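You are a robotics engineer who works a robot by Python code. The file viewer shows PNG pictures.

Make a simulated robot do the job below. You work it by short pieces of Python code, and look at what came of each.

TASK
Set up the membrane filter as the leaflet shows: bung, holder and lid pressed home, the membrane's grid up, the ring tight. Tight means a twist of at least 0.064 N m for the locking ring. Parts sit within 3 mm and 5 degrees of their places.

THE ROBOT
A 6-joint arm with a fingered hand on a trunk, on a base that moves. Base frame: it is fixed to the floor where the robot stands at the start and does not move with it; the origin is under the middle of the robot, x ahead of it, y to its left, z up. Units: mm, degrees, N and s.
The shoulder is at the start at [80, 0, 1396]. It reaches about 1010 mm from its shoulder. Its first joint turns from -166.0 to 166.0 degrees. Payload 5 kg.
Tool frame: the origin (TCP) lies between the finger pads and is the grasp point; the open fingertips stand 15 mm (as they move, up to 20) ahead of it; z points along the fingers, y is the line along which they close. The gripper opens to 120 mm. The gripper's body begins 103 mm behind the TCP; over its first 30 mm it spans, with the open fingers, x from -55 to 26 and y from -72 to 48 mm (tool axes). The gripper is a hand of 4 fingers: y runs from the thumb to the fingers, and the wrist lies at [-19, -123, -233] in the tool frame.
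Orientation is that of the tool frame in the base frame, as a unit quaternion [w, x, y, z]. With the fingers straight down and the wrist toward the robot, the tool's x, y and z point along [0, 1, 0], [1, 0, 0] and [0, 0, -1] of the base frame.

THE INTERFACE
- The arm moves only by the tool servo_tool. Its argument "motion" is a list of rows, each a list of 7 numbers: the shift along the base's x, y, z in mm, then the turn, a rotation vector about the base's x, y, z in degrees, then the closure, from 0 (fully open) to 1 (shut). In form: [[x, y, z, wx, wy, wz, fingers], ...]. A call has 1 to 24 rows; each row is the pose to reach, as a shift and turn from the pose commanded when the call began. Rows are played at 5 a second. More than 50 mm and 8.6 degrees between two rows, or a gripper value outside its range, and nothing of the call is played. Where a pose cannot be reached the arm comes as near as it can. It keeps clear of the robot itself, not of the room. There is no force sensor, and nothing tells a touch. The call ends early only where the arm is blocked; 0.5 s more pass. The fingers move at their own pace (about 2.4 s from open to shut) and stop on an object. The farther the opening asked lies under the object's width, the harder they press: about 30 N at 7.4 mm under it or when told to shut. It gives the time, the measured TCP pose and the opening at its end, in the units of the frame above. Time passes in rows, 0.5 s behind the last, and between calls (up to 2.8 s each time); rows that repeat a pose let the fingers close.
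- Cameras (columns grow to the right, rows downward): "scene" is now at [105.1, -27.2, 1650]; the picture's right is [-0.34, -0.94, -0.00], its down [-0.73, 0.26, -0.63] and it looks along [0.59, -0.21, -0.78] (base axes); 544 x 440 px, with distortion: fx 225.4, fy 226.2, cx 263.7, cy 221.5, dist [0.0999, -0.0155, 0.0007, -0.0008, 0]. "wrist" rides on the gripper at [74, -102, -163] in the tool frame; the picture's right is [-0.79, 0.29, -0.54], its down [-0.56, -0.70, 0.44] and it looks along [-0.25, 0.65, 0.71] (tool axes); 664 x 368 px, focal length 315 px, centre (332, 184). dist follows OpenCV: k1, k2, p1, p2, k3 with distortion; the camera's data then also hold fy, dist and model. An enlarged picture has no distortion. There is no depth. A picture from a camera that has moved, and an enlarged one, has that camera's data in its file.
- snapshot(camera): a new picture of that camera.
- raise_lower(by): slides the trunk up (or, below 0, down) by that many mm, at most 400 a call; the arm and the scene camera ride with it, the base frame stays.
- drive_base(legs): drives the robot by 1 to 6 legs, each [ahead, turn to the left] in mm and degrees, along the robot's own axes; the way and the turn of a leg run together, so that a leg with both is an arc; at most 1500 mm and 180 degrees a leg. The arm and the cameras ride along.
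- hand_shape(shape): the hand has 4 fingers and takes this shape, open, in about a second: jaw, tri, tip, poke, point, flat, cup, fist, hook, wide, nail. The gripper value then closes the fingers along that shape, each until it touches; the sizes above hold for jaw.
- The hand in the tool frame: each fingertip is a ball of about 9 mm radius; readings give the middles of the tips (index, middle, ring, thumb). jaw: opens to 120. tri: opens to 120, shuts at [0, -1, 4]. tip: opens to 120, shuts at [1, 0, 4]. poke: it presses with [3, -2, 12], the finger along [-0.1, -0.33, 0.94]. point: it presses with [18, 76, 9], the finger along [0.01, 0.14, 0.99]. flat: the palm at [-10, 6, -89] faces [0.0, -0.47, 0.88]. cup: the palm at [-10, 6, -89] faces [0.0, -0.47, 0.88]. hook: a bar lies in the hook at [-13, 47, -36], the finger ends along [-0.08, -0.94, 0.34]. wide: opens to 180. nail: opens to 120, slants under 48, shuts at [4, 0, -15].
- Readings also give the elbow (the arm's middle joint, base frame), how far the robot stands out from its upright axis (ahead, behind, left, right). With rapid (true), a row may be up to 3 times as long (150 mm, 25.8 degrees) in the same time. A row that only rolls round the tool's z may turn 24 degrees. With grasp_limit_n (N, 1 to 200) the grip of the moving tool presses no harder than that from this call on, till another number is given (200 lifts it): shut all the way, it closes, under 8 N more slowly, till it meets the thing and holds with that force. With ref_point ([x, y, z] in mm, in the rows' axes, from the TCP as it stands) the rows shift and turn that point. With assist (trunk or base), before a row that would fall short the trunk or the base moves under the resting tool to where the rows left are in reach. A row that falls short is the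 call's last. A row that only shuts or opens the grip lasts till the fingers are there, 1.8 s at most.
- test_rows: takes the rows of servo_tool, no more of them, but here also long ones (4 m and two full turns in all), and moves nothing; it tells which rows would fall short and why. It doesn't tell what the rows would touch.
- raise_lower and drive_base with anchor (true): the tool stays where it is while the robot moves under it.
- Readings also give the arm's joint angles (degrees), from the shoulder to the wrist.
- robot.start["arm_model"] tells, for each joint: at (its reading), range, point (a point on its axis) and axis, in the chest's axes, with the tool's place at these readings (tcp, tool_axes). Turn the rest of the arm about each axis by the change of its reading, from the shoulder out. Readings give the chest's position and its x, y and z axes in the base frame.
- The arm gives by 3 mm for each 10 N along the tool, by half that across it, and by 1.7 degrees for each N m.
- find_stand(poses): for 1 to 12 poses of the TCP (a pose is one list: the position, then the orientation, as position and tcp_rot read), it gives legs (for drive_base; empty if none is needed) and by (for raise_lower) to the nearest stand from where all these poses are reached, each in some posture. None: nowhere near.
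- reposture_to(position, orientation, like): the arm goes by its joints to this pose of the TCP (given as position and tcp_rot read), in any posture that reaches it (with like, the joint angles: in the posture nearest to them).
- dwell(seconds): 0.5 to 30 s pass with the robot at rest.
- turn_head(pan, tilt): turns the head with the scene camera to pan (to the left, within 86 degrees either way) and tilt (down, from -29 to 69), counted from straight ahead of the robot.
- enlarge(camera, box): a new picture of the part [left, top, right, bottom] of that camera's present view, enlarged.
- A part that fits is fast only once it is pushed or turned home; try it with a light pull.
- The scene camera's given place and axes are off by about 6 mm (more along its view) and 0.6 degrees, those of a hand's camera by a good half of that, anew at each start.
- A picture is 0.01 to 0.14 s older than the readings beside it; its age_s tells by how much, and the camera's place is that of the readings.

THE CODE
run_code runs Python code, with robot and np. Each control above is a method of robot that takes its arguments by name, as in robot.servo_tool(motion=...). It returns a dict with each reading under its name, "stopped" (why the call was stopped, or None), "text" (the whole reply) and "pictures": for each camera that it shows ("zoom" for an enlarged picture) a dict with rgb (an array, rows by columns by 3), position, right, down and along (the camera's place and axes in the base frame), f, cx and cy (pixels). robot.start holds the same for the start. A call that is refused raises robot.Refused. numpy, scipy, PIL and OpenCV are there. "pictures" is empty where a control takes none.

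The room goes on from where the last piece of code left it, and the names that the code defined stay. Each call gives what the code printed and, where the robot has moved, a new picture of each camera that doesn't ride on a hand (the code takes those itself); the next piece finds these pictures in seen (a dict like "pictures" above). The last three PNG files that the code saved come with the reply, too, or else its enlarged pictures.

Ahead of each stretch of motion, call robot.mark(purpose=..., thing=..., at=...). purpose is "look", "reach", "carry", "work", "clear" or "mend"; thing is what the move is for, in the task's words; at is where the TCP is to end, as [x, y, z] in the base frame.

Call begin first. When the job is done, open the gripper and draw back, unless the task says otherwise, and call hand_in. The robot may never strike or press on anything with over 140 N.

Request:
begin()

```text
The code runs in /workdir/runs/start0.
t: 0.0
position: [323.3, -636.7, 1114.1]
tcp_rot: [0.0, 0.707, 0.707, -0.001]
width: 119.5
shape: jaw
fingertips: [[8.4, 68.2, 3.8], [-13.6, 68.7, 4.7], [-36.9, 68.8, 0.4], [0.1, -69.8, 1.6]]
joint angles: [79.6, 56.0, 0.0, 66.1, 38.8, -109.4, -62.1]
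elbow: [143.7, -351.2, 1200.7]
trunk travel left (down, up): [-675.0, 165.0]
robot x, y, heading: [0.2, -2.1, -0.1]
stands out: [416.0, 296.0, 338.0, 710.0]
chest position: [0.3, 0.0, 1395.0]
chest axes: [[1.0, 0.0, -0.0001], [0.0, 1.0, 0.0002], [0.0001, -0.0002, 1.0]]
head pan, tilt: [-19.6, 51.0]
at 0 s; pictures: scene
```

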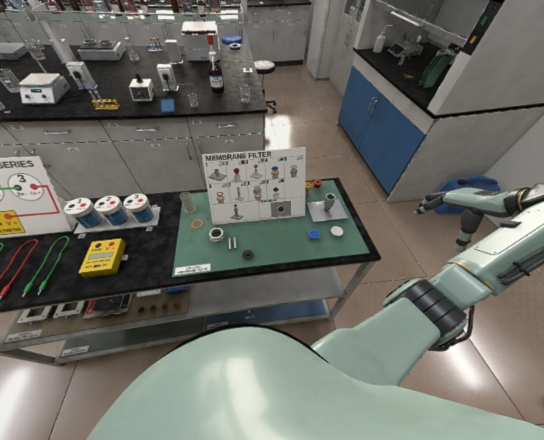

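```python
from PIL import Image
import json
print(robot.start.keys())
print(robot.start['arm_model'])
p=robot.start['pictures']['scene']
print({k:v for k,v in p.items() if k!='rgb'})
def save(r,name):
    z=r['pictures']['zoom']; Image.fromarray(z['rgb']).save(name); print(name,z['rgb'].shape,{k:v for k,v in z.items() if k!='rgb'}); return z
z1=save(robot.enlarge(camera='scene',box=[198,140,314,230]),'leaf.png')
z2=save(robot.enlarge(camera='scene',box=[168,180,268,280]),'left.png')
z3=save(robot.enlarge(camera='scene',box=[275,170,365,260]),'right.png')
```

```text
dict_keys(['stopped', 'text', 't', 'position', 'tcp_rot', 'width', 'shape', 'fingertips', 'joint angles', 'elbow', 'trunk travel left (down, up)', 'robot x, y, heading', 'stands out', 'chest position', 'chest axes', 'head pan, tilt', 'pictures', 'arm_model'])
{'at': [79.57, 56.0, 0.0, 66.06, 38.85, -109.36, -62.07], 'range': [[-164.0, 164.0], [-66.0, 124.0], [0.0, 0.0], [2.0, 147.0], [-164.0, 164.0], [-115.0, 115.0], [-172.0, 172.0]], 'point': [[79.9, 0.4, 105.1], [79.9, 0.3, 0.1], [98.3, -99.3, -68.2], [144.9, -352.9, -195.4], [165.3, -463.8, -170.4], [200.8, -656.4, -47.7], [242.9, -656.4, -103.6]], 'axis': [[0.0001, -0.0002, -1.0], [-0.9835, -0.181, 0.0], [0.0, 0.0, 0.0], [-0.9835, -0.181, 0.0], [0.1533, -0.8334, 0.531], [-0.7057, -0.4685, -0.5315], [0.6018, -0.0003, -0.7987]], 'slides': [False, False, False, False, False, False, False], 'tcp': [323.7, -637.1, -280.7], 'tool_axes': [[0.0, 1.0, -0.0004], [1.0, 0.0, 0.0], [0.0, -0.0004, -1.0]]}
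{'position': array([ 105.1,  -27.2, 1650. ]), 'right': array([-3.357e-01, -9.420e-01, -2.000e-04]), 'down': array([-0.7324,  0.2612, -0.6289]), 'along': array([ 0.5924, -0.211 , -0.7775]), 'f': 225.4, 'cx': 263.7, 'cy': 221.5, 'fy': 226.2, 'dist': array([ 0.0999, -0.0155,  0.0007, -0.0008,  0.    ]), 'model': 'radial', 'age_s': 0.026}
leaf.png (442, 544, 3) {'position': array([ 105.1,  -27.2, 1650. ]), 'right': array([-3.357e-01, -9.420e-01, -2.000e-04]), 'down': array([-0.7324,  0.2612, -0.6289]), 'along': array([ 0.5924, -0.211 , -0.7775]), 'f': 1064.4, 'cx': 307.6, 'cy': 390.2, 'age_s': 0.026}
left.png (442, 544, 3) {'position': array([ 105.1,  -27.2, 1650. ]), 'right': array([-3.357e-01, -9.420e-01, -2.000e-04]), 'down': array([-0.7324,  0.2612, -0.6289]), 'along': array([ 0.5924, -0.211 , -0.7775]), 'f': 1004.2, 'cx': 471.7, 'cy': 183.5, 'age_s': 0.026}
right.png (442, 544, 3) {'position': array([ 105.1,  -27.2, 1650. ]), 'right': array([-3.357e-01, -9.420e-01, -2.000e-04]), 'down': array([-0.7324,  0.2612, -0.6289]), 'along': array([ 0.5924, -0.211 , -0.7775]), 'f': 1113.6, 'cx': -1.7, 'cy': 252.4, 'age_s': 0.026}
at 0 s; pictures: leaf.png, left.png, right.png
```

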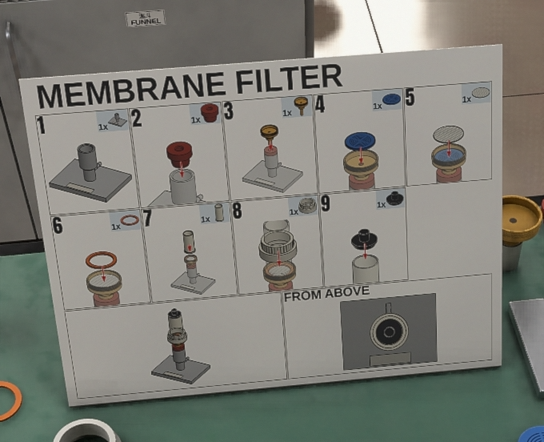

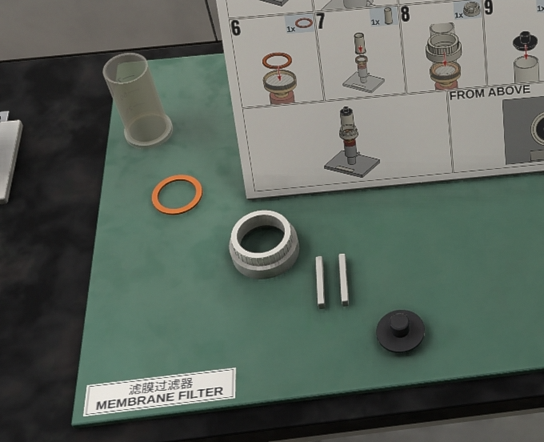

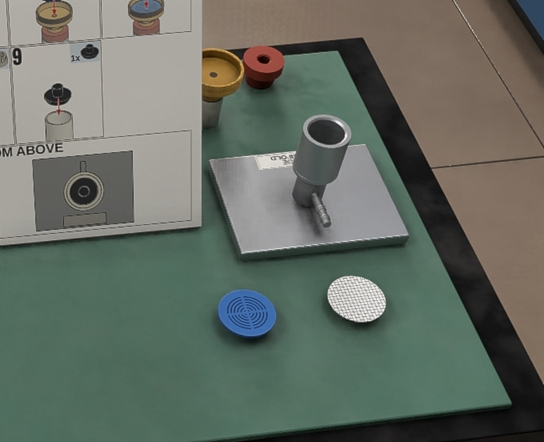

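```python
def zoom(box,name,cam='scene',scale=2):
    z=robot.enlarge(camera=cam,box=box)['pictures']['zoom']
    im=Image.fromarray(z['rgb']); im=im.resize((im.width*scale,im.height*scale),Image.BICUBIC); im.save(name); return z
zoom([200,155,255,200],'a.png');zoom([250,150,310,198],'b.png');zoom([205,180,295,226],'c.png')
```

```text
at 0 s; pictures: a.png, b.png, c.png
```

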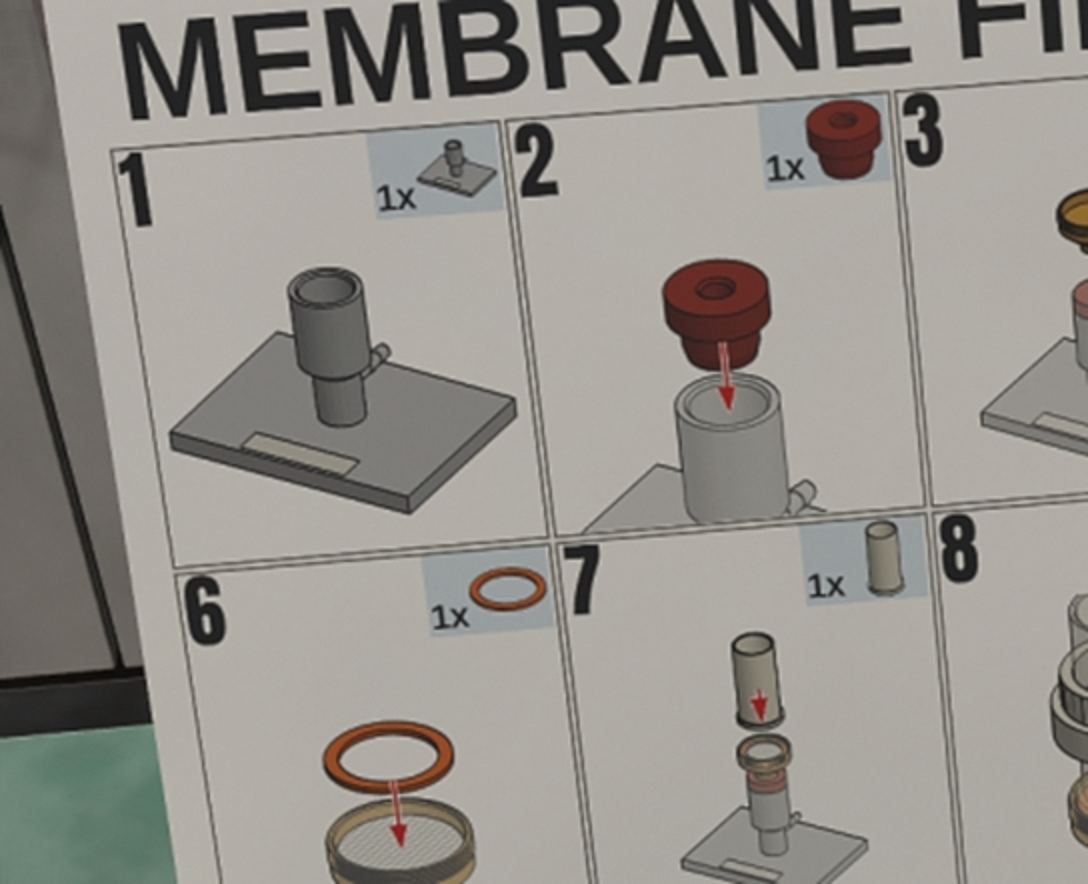

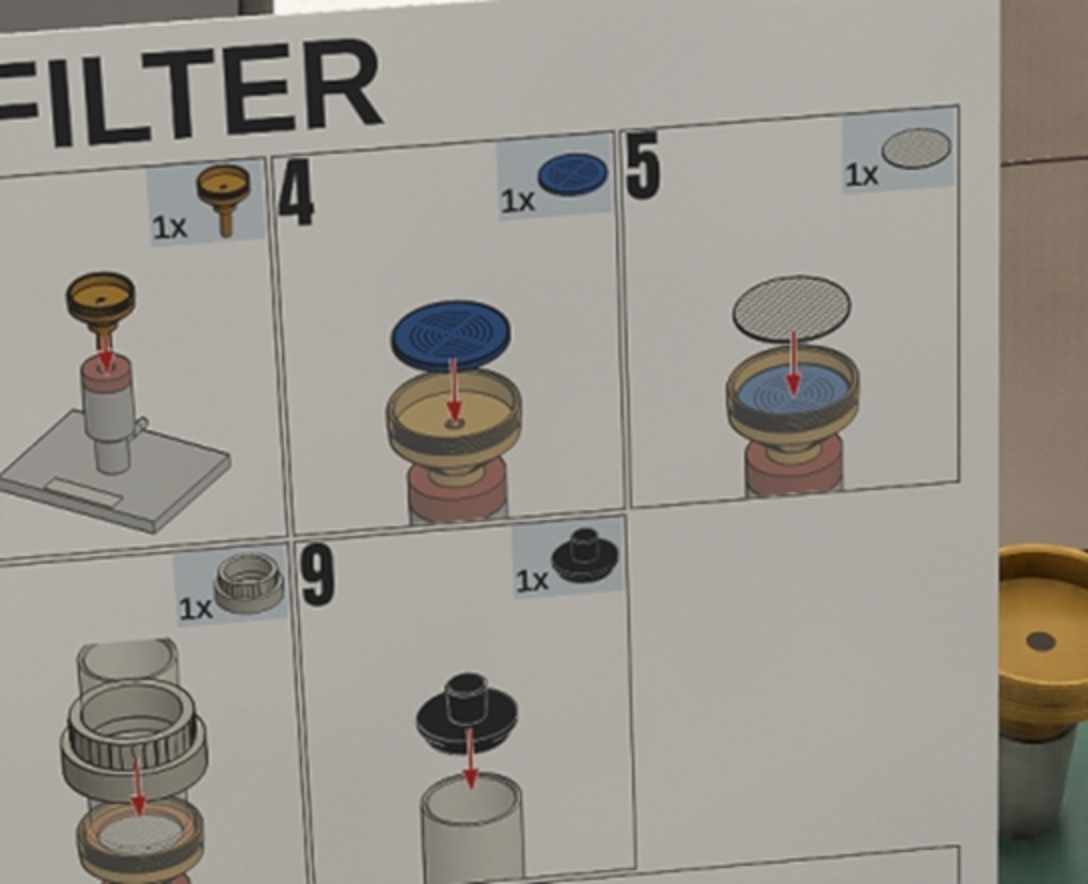

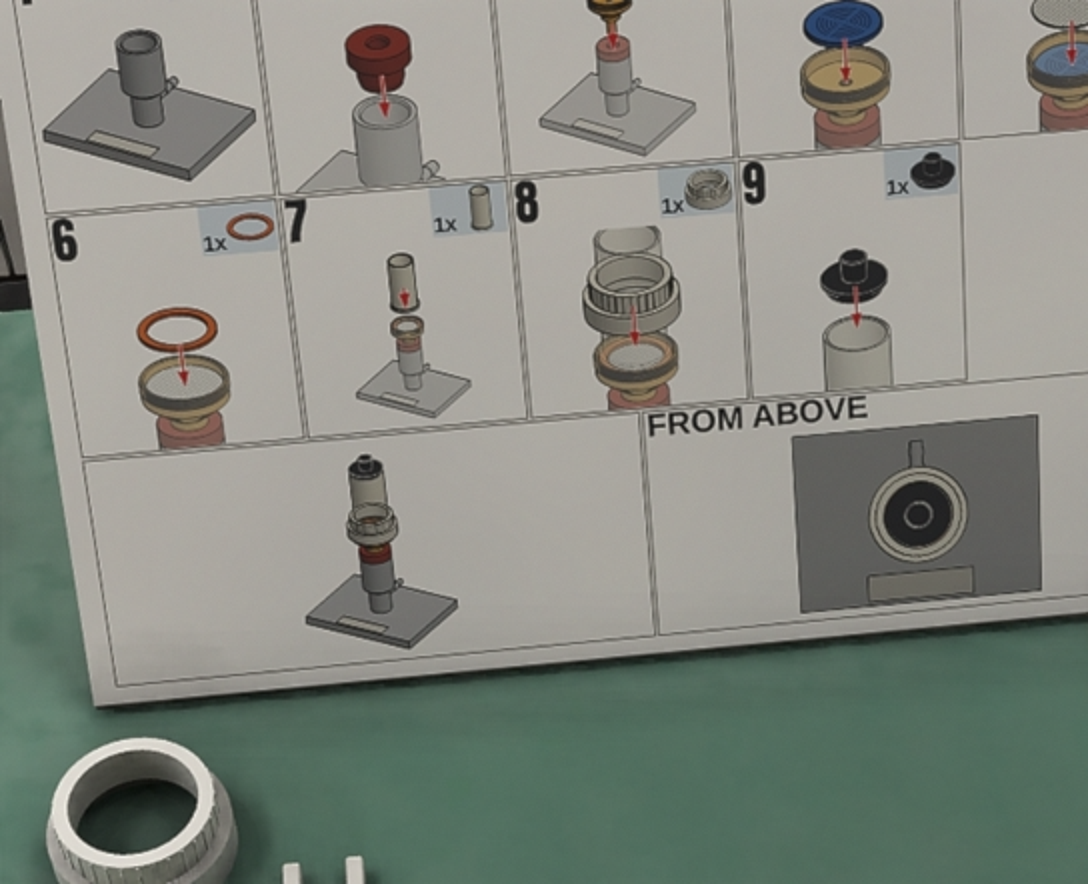

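```python
zoom([200,220,262,266],'a.png');zoom([298,215,352,250],'b.png');zoom([296,172,352,226],'c.png')
```

```text
at 0 s; pictures: a.png, b.png, c.png
```

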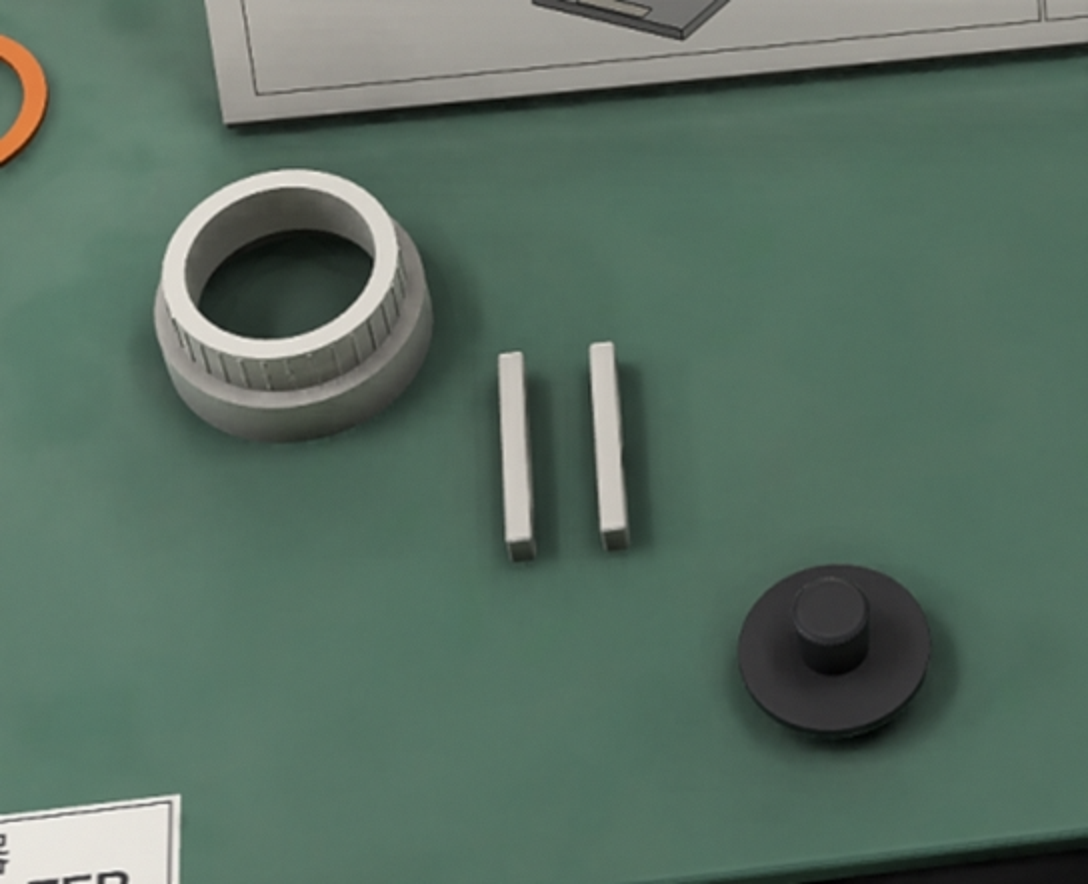

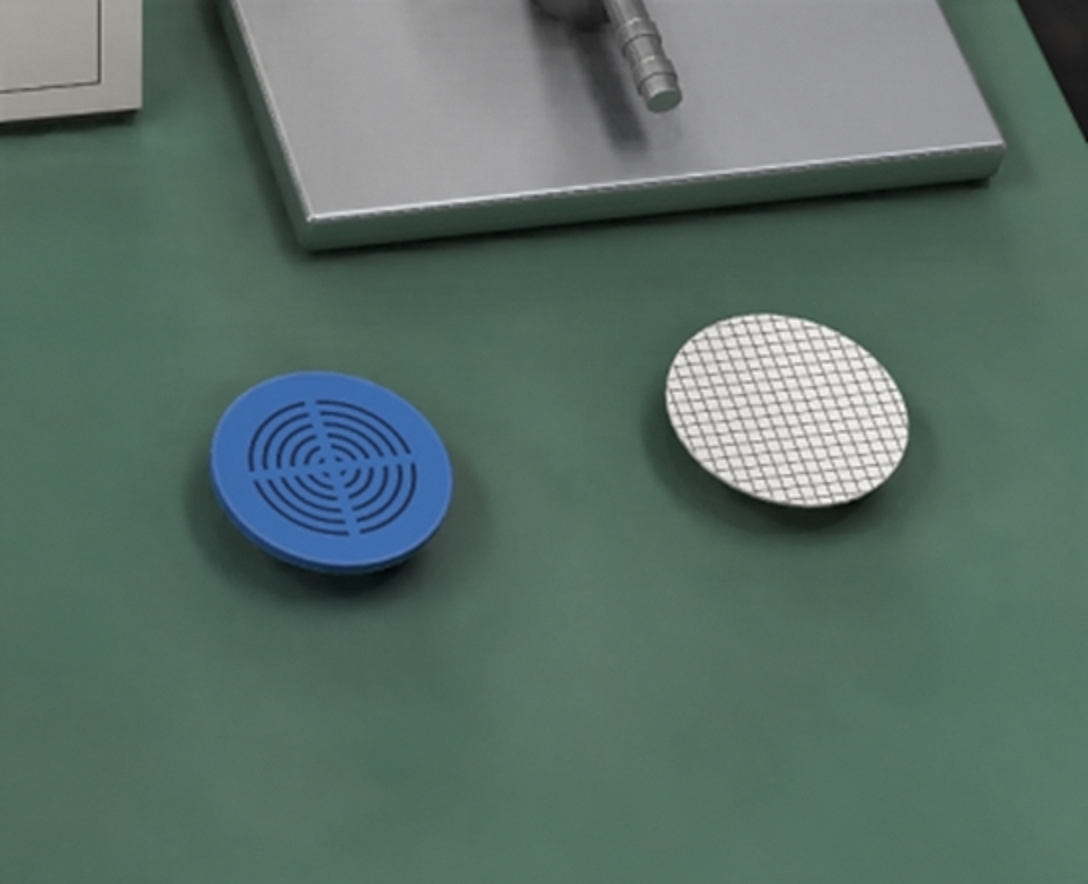

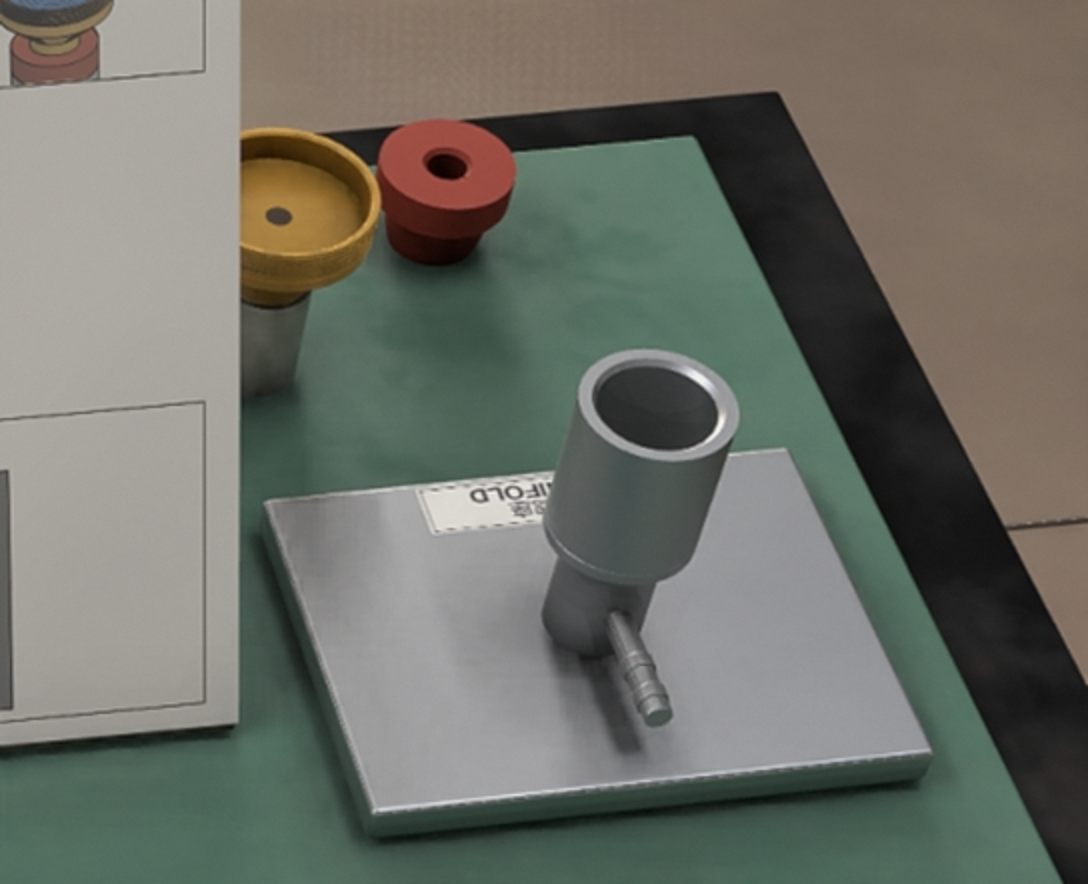

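```python
zoom([170,186,225,234],'a.png');zoom([296,172,330,200],'b.png');zoom([140,130,400,330],'c.png')
```

```text
at 0 s; pictures: a.png, b.png, c.png
```

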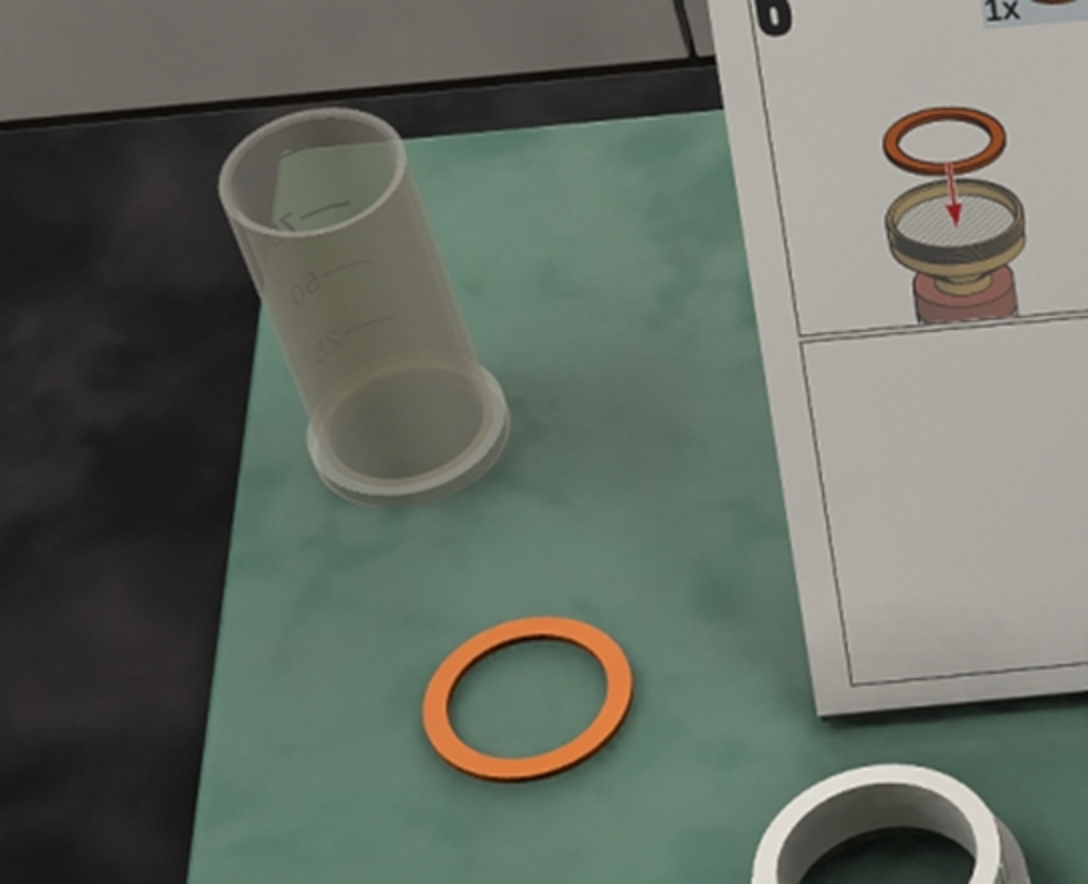

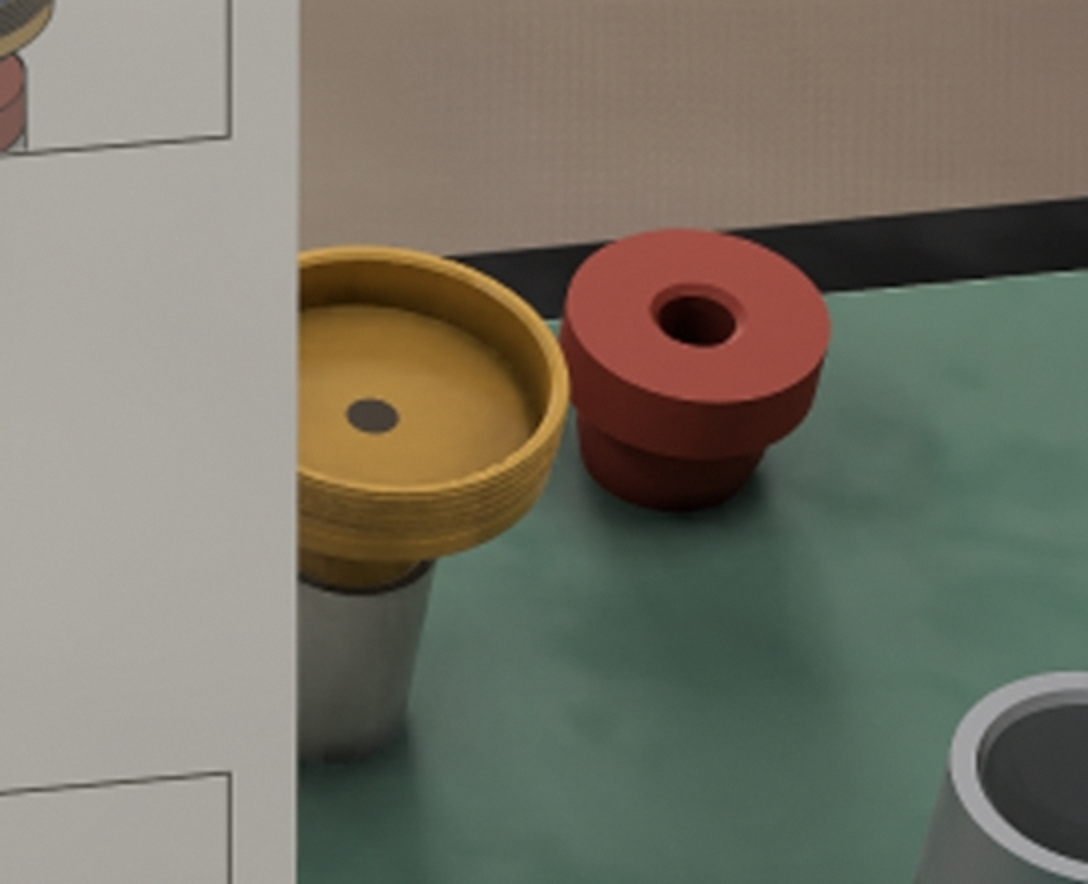

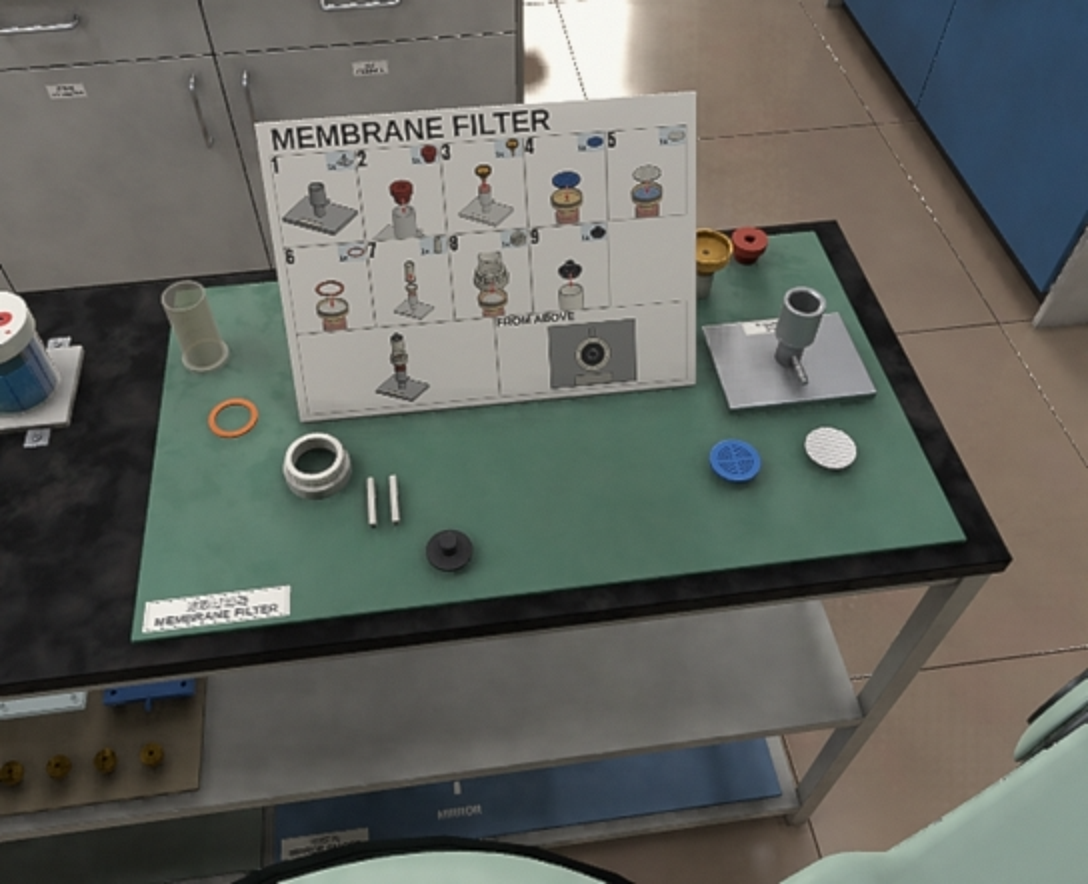

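```python
import cv2
from scipy.spatial.transform import Rotation as Rot
np.set_printoptions(precision=1,suppress=True,linewidth=150)
def ray(p,u,v,s=1):
    # u,v in picture upscaled by s
    u=(u+0.5)/s-0.5; v=(v+0.5)/s-0.5
    if 'dist' in p and p.get('dist') is not None:
        K=np.array([[p['f'],0,p['cx']],[0,p.get('fy',p['f']),p['cy']],[0,0,1]])
        x,y=cv2.undistortPoints(np.array([[[u,v]]],float),K,np.array(p['dist']))[0,0]
    else:
        x=(u-p['cx'])/p['f']; y=(v-p['cy'])/p['f']
    d=np.array(p['right'])*x+np.array(p['down'])*y+np.array(p['along'])
    return np.array(p['position'],float),d/np.linalg.norm(d)
def onz(p,u,v,z,s=1):
    o,d=ray(p,u,v,s); return o+d*(z-o[2])/d[2]
def proj(p,P,s=1):
    P=np.atleast_2d(P)-np.array(p['position'])
    x=P@np.array(p['right']); y=P@np.array(p['down']); z=P@np.array(p['along'])
    x=x/z;y=y/z
    if 'dist' in p and p.get('dist') is not None:
        k1,k2,p1,p2,k3=p['dist']; r2=x*x+y*y; c=1+k1*r2+k2*r2**2+k3*r2**3
        x,y=x*c+2*p1*x*y+p2*(r2+2*x*x), y*c+p1*(r2+2*y*y)+2*p2*x*y
    uv=np.stack([x*p['f']+p['cx'],y*p.get('fy',p['f'])+p['cy']],-1)
    return (uv+0.5)*s-0.5
zc=zoom([140,130,400,330],'c0.png')
S0={}
S0['wide']=zc
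for H in (750,800,850,900):
    print(H)
    for n,(u,v) in dict(matFL=(132,640),matFR=(966,540),matBR=(815,232),tabFR=(1011,560),tabBR=(835,221),leafL=(300,420),leafR=(695,385),gasket=(233,417),memb=(830,448),man=(790,355)).items():
        print('  ',n,onz(zc,u,v,H,2))
    print('gasket dia',np.linalg.norm(onz(zc,208,419,H,2)-onz(zc,258,415,H,2)))
print(onz(zc,797,824,0,2))
import os; os.remove('c0.png')
```

```text
750
   matFL [639.2 192.3 750. ]
   matFR [ 457.3 -662.4  750. ]
   matBR [ 948.6 -766.9  750. ]
   tabFR [ 420.6 -692.3  750. ]
   tabBR [ 959.6 -805.6  750. ]
   leafL [859.5 -22.3 750. ]
   leafR [ 752.  -485.1  750. ]
   gasket [890.6  51.4 750. ]
   memb [ 613.7 -589.5  750. ]
   man [ 756.5 -618.4  750. ]
gasket dia 58.32198124345144
800
   matFL [609.5 180.1 800. ]
   matFR [ 437.7 -627.1  800. ]
   matBR [ 901.7 -725.8  800. ]
   tabFR [ 403.1 -655.3  800. ]
   tabBR [ 912.2 -762.3  800. ]
   leafL [817.6 -22.6 800. ]
   leafR [ 716.  -459.7  800. ]
   gasket [847.  47. 800.]
   memb [ 585.4 -558.3  800. ]
   man [ 720.3 -585.5  800. ]
gasket dia 55.081871174370825
850
   matFL [579.8 167.9 850. ]
   matFR [ 418.2 -591.8  850. ]
   matBR [ 854.9 -684.7  850. ]
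   tabFR [ 385.6 -618.4  850. ]
   tabBR [ 864.7 -719.1  850. ]
   leafL [775.7 -22.9 850. ]
   leafR [ 680.1 -434.2  850. ]
   gasket [803.3  42.6 850. ]
   memb [ 557.2 -527.   850. ]
   man [ 684.1 -552.7  850. ]
gasket dia 51.84176110529015
900
   matFL [550.2 155.7 900. ]
   matFR [ 398.6 -556.5  900. ]
   matBR [ 808.  -643.7  900. ]
   tabFR [ 368.  -581.4  900. ]
   tabBR [ 817.2 -675.9  900. ]
   leafL [733.8 -23.1 900. ]
   leafR [ 644.1 -408.8  900. ]
   gasket [759.7  38.3 900. ]
   memb [ 528.9 -495.8  900. ]
   man [ 647.9 -519.8  900. ]
gasket dia 48.601651036209525
[ 392.1 -608.7    0. ]
at 0 s; pictures: 014_zoom.png
```

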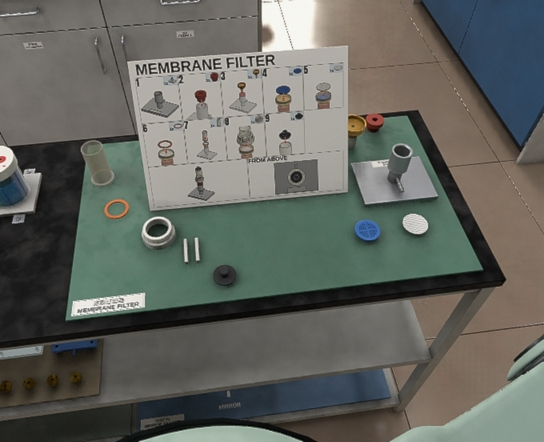

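```python
r=robot.snapshot(camera='wrist'); W0=r['pictures']['wrist']
print({k:v for k,v in W0.items() if k!='rgb'})
def up(p,name,s=2):
    im=Image.fromarray(p['rgb']); im.resize((im.width*s,im.height*s),Image.BICUBIC).save(name)
up(W0,'a.png'); up(robot.start['pictures']['scene'],'b.png')
```

```text
{'position': array([ 221. , -563.2, 1278.5]), 'right': array([ 0.3, -0.8,  0.5]), 'down': array([-0.7, -0.6, -0.4]), 'along': array([ 0.7, -0.3, -0.7]), 'f': 315.4, 'cx': 332.0, 'cy': 184.0, 'age_s': 0.033}
at 0 s; pictures: a.png, b.png
```

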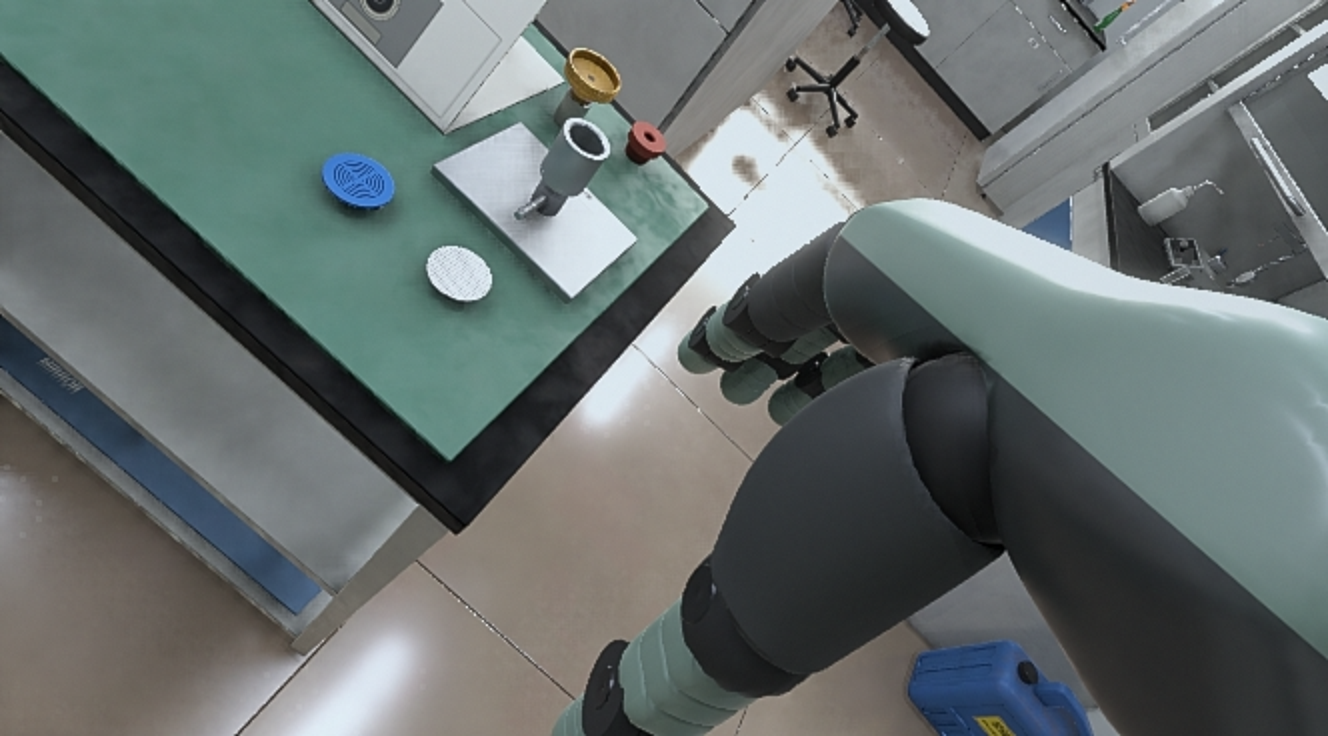

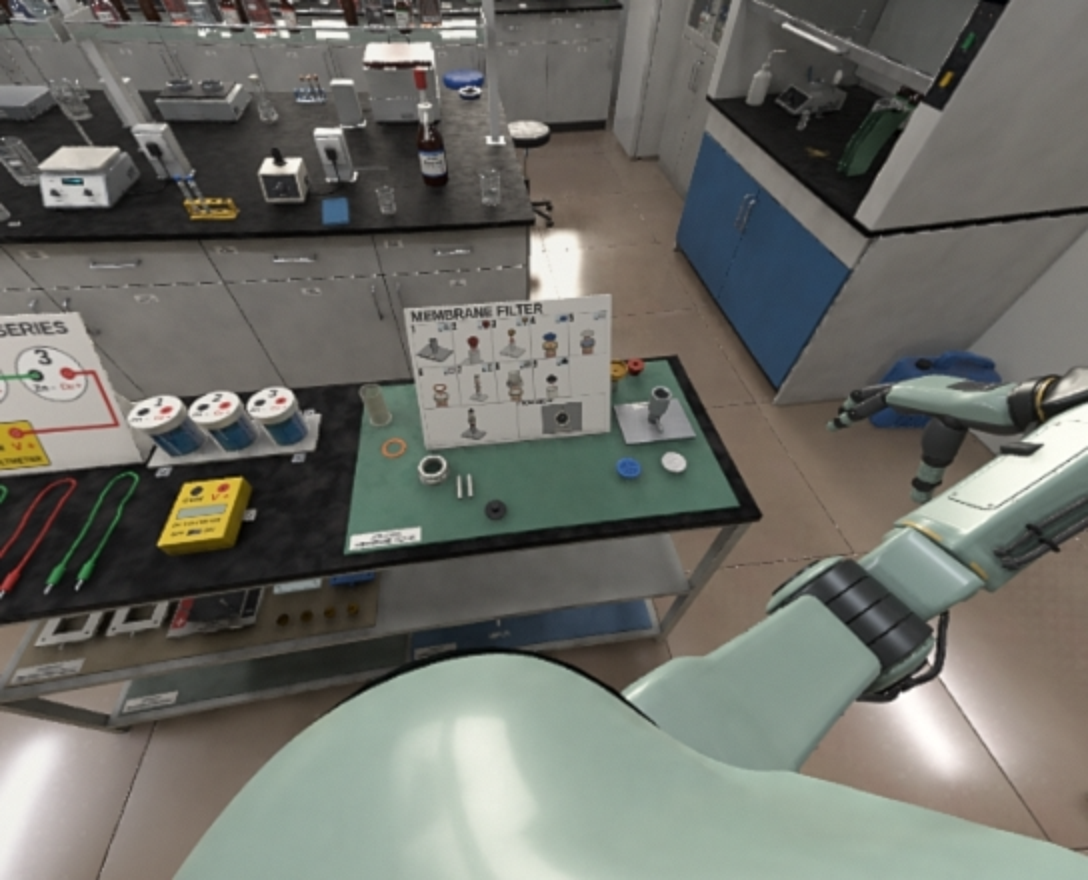

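```python
np.set_printoptions(precision=3,suppress=True,linewidth=150)
S0['w1']=zoom([205,10,365,155],'a.png','wrist');S0['w2']=zoom([150,65,260,160],'b.png','wrist')
S0['w3']=zoom([265,15,345,115],'c.png','wrist')
print(S0['w1']['rgb'].shape,S0['w2']['rgb'].shape)
```

```text
(368, 664, 3) (368, 664, 3)
at 0 s; pictures: a.png, b.png, c.png
```

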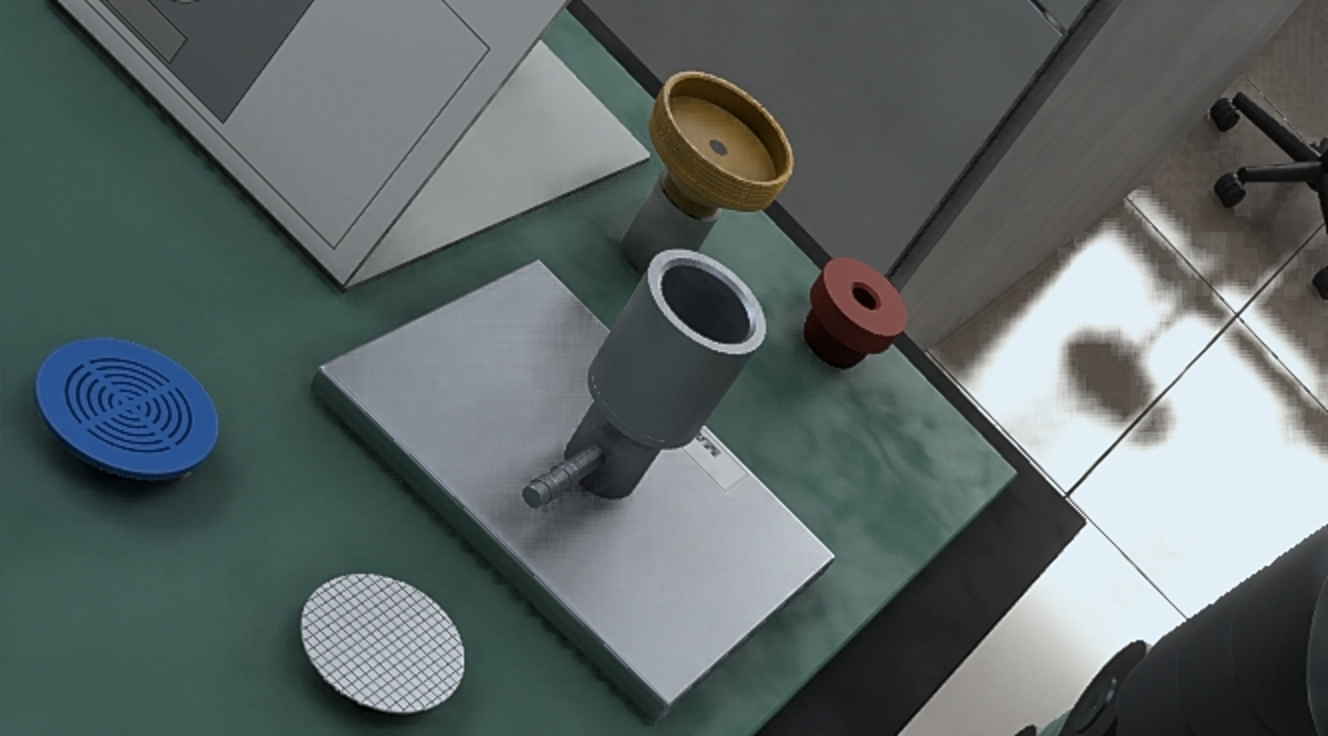

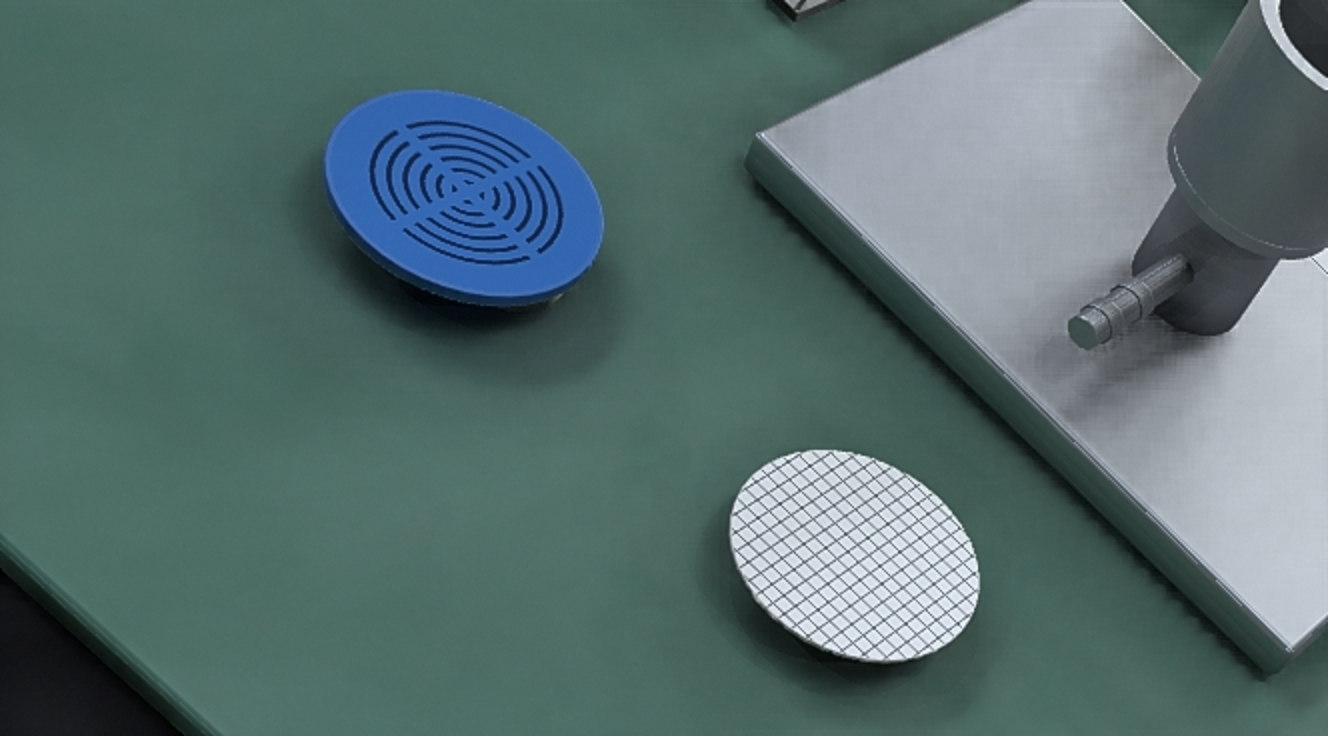

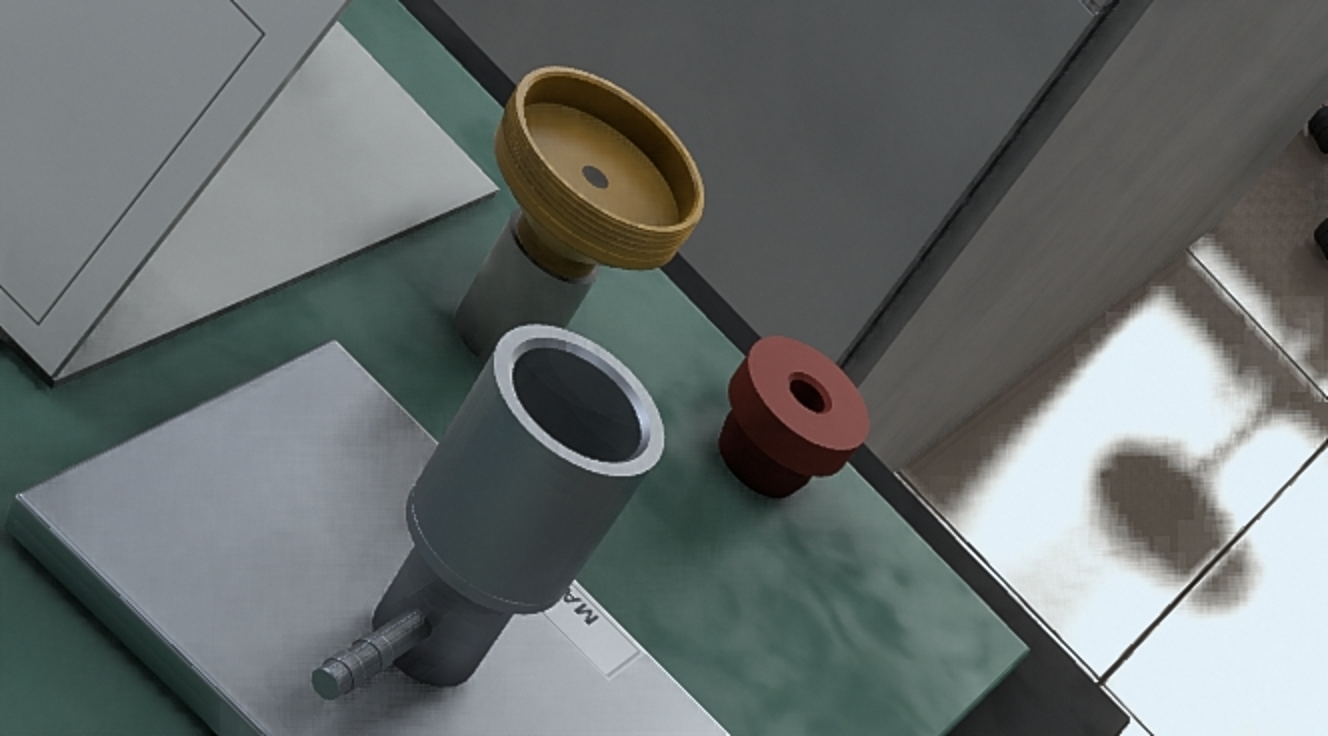

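```python
def zq(box,cam='scene'):
    return robot.enlarge(camera=cam,box=box)['pictures']['zoom']
S0['ring']=zq([200,220,262,266]);S0['discs']=zq([298,215,352,250]);S0['man']=zq([296,172,352,226]);S0['fun']=zq([170,186,225,234]);S0['hold']=zq([296,172,330,200])
def tri(obs):
    A=np.zeros((3,3));b=np.zeros(3);L=[]
    for p,u,v,s in obs:
        o,d=ray(p,u,v,s);M=np.eye(3)-np.outer(d,d);A+=M;b+=M@o;L.append((o,M))
    X=np.linalg.solve(A,b)
    return X,[round(float(np.linalg.norm(M@(X-o))),1) for o,M in L]
pts=dict(
 holder_hole=[(S0['hold'],372,416,2),(S0['w3'],595,177,2)],
 bung_top=[(S0['hold'],697,314,2),(S0['w3'],809,392,2)],
 man_top=[(S0['man'],658,405,2),(S0['w3'],579,400,2)],
 blue=[(S0['discs'],331,467,2),(S0['w2'],465,192,2)],
 memb=[(S0['discs'],787,409,2),(S0['w2'],855,555,2)],
 matBR=[(S0['man'],695,138,2),(S0['w3'],1028,650,2)],
 tabBR=[(S0['man'],778,93,2),(S0['w3'],1129,718,2)],
 plFL=[(S0['man'],372,812,2),(S0['w1'],322,368,2)],
 plFR=[(S0['man'],932,752,2),(S0['w1'],668,704,2)],
 plBR=[(S0['man'],786,449,2),(S0['w1'],833,556,2)],
 plBL=[(S0['man'],266,501,2),(S0['w1'],539,261,2)],
 leafR=[(S0['man'],238,724,2),(S0['w1'],345,286,2)],
 matFR=[(S0['wide'],966,540,2),(W0,450,461,2)],
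 tabFR=[(S0['wide'],1011,560,2),(W0,462,530,2)],
 nozzle=[(S0['man'],657,716,2),(S0['w3'],326,683,2)],
)
for k,o in pts.items(): print(k,*tri(o))
Image.new('RGB',(8,8)).save('a.png')
```

```text
holder_hole [ 807.467 -501.014  917.2  ] [3.9, 3.9]
bung_top [ 840.585 -580.496  887.039] [4.1, 4.1]
man_top [ 669.99  -536.828  955.829] [3.3, 3.3]
blue [ 566.882 -419.403  870.721] [2.3, 2.3]
memb [ 550.027 -518.608  867.246] [2.2, 2.2]
matBR [ 853.599 -683.622  856.785] [4.3, 4.3]
tabBR [ 870.937 -727.162  849.435] [4.4, 4.4]
plFL [ 630.475 -447.955  867.625] [3.1, 3.1]
plFR [ 597.372 -602.458  867.977] [3.0, 3.0]
plBR [ 711.628 -626.389  869.085] [3.5, 3.5]
plBL [ 744.329 -472.955  869.084] [3.7, 3.7]
leafR [ 676.242 -431.423  860.991] [3.6, 3.6]
matFR [ 419.903 -592.216  850.475] [1.8, 1.8]
tabFR [ 388.419 -625.493  840.135] [0.6, 0.6]
nozzle [ 622.678 -526.906  885.014] [3.0, 3.0]
at 0 s; pictures: a.png
```

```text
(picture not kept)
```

```python
A,_=tri([(S0['man'],204,401,2),(S0['w1'],490,48,2)]);B,_=tri([(S0['man'],204,702,2),(S0['w1'],335,247,2)])
print(A,B,A-B)
FL=onz(S0['wide'],132,640,855,2);FR=onz(S0['wide'],966,540,855,2);BR=onz(S0['wide'],815,232,855,2)
ew=(FL-FR)/np.linalg.norm(FL-FR);eu=np.array([ew[1],-ew[0],0]);print(FL,FR,BR,eu,np.degrees(np.arctan2(eu[1],eu[0])))
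n=np.cross(ew,A-B);n/=np.linalg.norm(n)
def onpl(p,u,v,s,P0,n):
    o,d=ray(p,u,v,s);return o+d*((P0-o)@n)/(d@n)
uw=lambda P:np.array([P@eu,P@ew,P[2]])
for k,(u,v) in dict(TL=(256,122),TR=(695,92),BL=(300,420),BR=(695,385)).items():
    P=onpl(S0['wide'],u,v,2,B,n);print(k,P,uw(P))
print('foot',uw(onz(S0['w1'],648,158,857,2)))
for k,o in pts.items(): print(k,uw(tri(o)[0]))
for k,(p,u,v,z) in dict(gasket=(S0['fun'],528,697,857),funnel=(S0['fun'],408,428,860),ring=(S0['ring'],281,263,885),lid=(S0['ring'],834,650,868),bars=(S0['ring'],562,440,865)).items():
    P=onz(p,u,v,z,2);print(k,P,uw(P))
```

```text
[ 722.625 -431.616  943.496] [ 681.041 -422.162  868.609] [41.584 -9.455 74.887]
[576.878 166.695 855.   ] [ 416.195 -588.273  855.   ] [ 850.187 -680.64   855.   ] [ 0.978 -0.208  0.   ] -12.015220775065428
TL [ 906.096  -56.813 1121.625] [ 898.072  133.055 1121.625]
TR [ 818.39  -460.204 1118.447] [ 896.263 -279.757 1118.447]
BL [763.586 -22.952 864.452] [751.636 136.508 864.452]
BR [ 673.734 -429.755  858.834] [ 748.437 -280.088  858.834]
foot [ 949.876 -281.933  857.   ]
holder_hole [ 894.074 -321.946  917.2  ]
bung_top [ 943.012 -392.793  887.039]
man_top [ 767.064 -385.594  955.829]
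blue [ 641.77  -292.206  870.721]
memb [ 645.937 -392.747  867.246]
matBR [ 977.209 -490.951  856.785]
tabBR [1003.232 -529.927  849.435]
plFL [ 709.914 -306.895  867.625]
plFR [ 709.7   -464.903  867.977]
plBR [ 826.434 -464.526  869.085]
plBL [ 826.478 -307.646  869.084]
leafR [ 751.238 -281.197  860.991]
matFR [ 533.986 -491.83   850.475]
tabFR [ 510.119 -530.932  840.135]
nozzle [ 718.724 -385.739  885.014]
gasket [796.311  41.86  857.   ] [770.152 206.712 857.   ]
funnel [891.363  56.197 860.   ] [860.137 240.522 860.   ]
ring [697.647 -27.446 885.   ] [688.077 118.386 885.   ]
lid [ 562.47  -122.131  868.   ] [575.572  -2.365 868.   ]
bars [640.113 -78.87  865.   ] [642.508  56.111 865.   ]
at 0 s; pictures: none, as the robot has not moved
```

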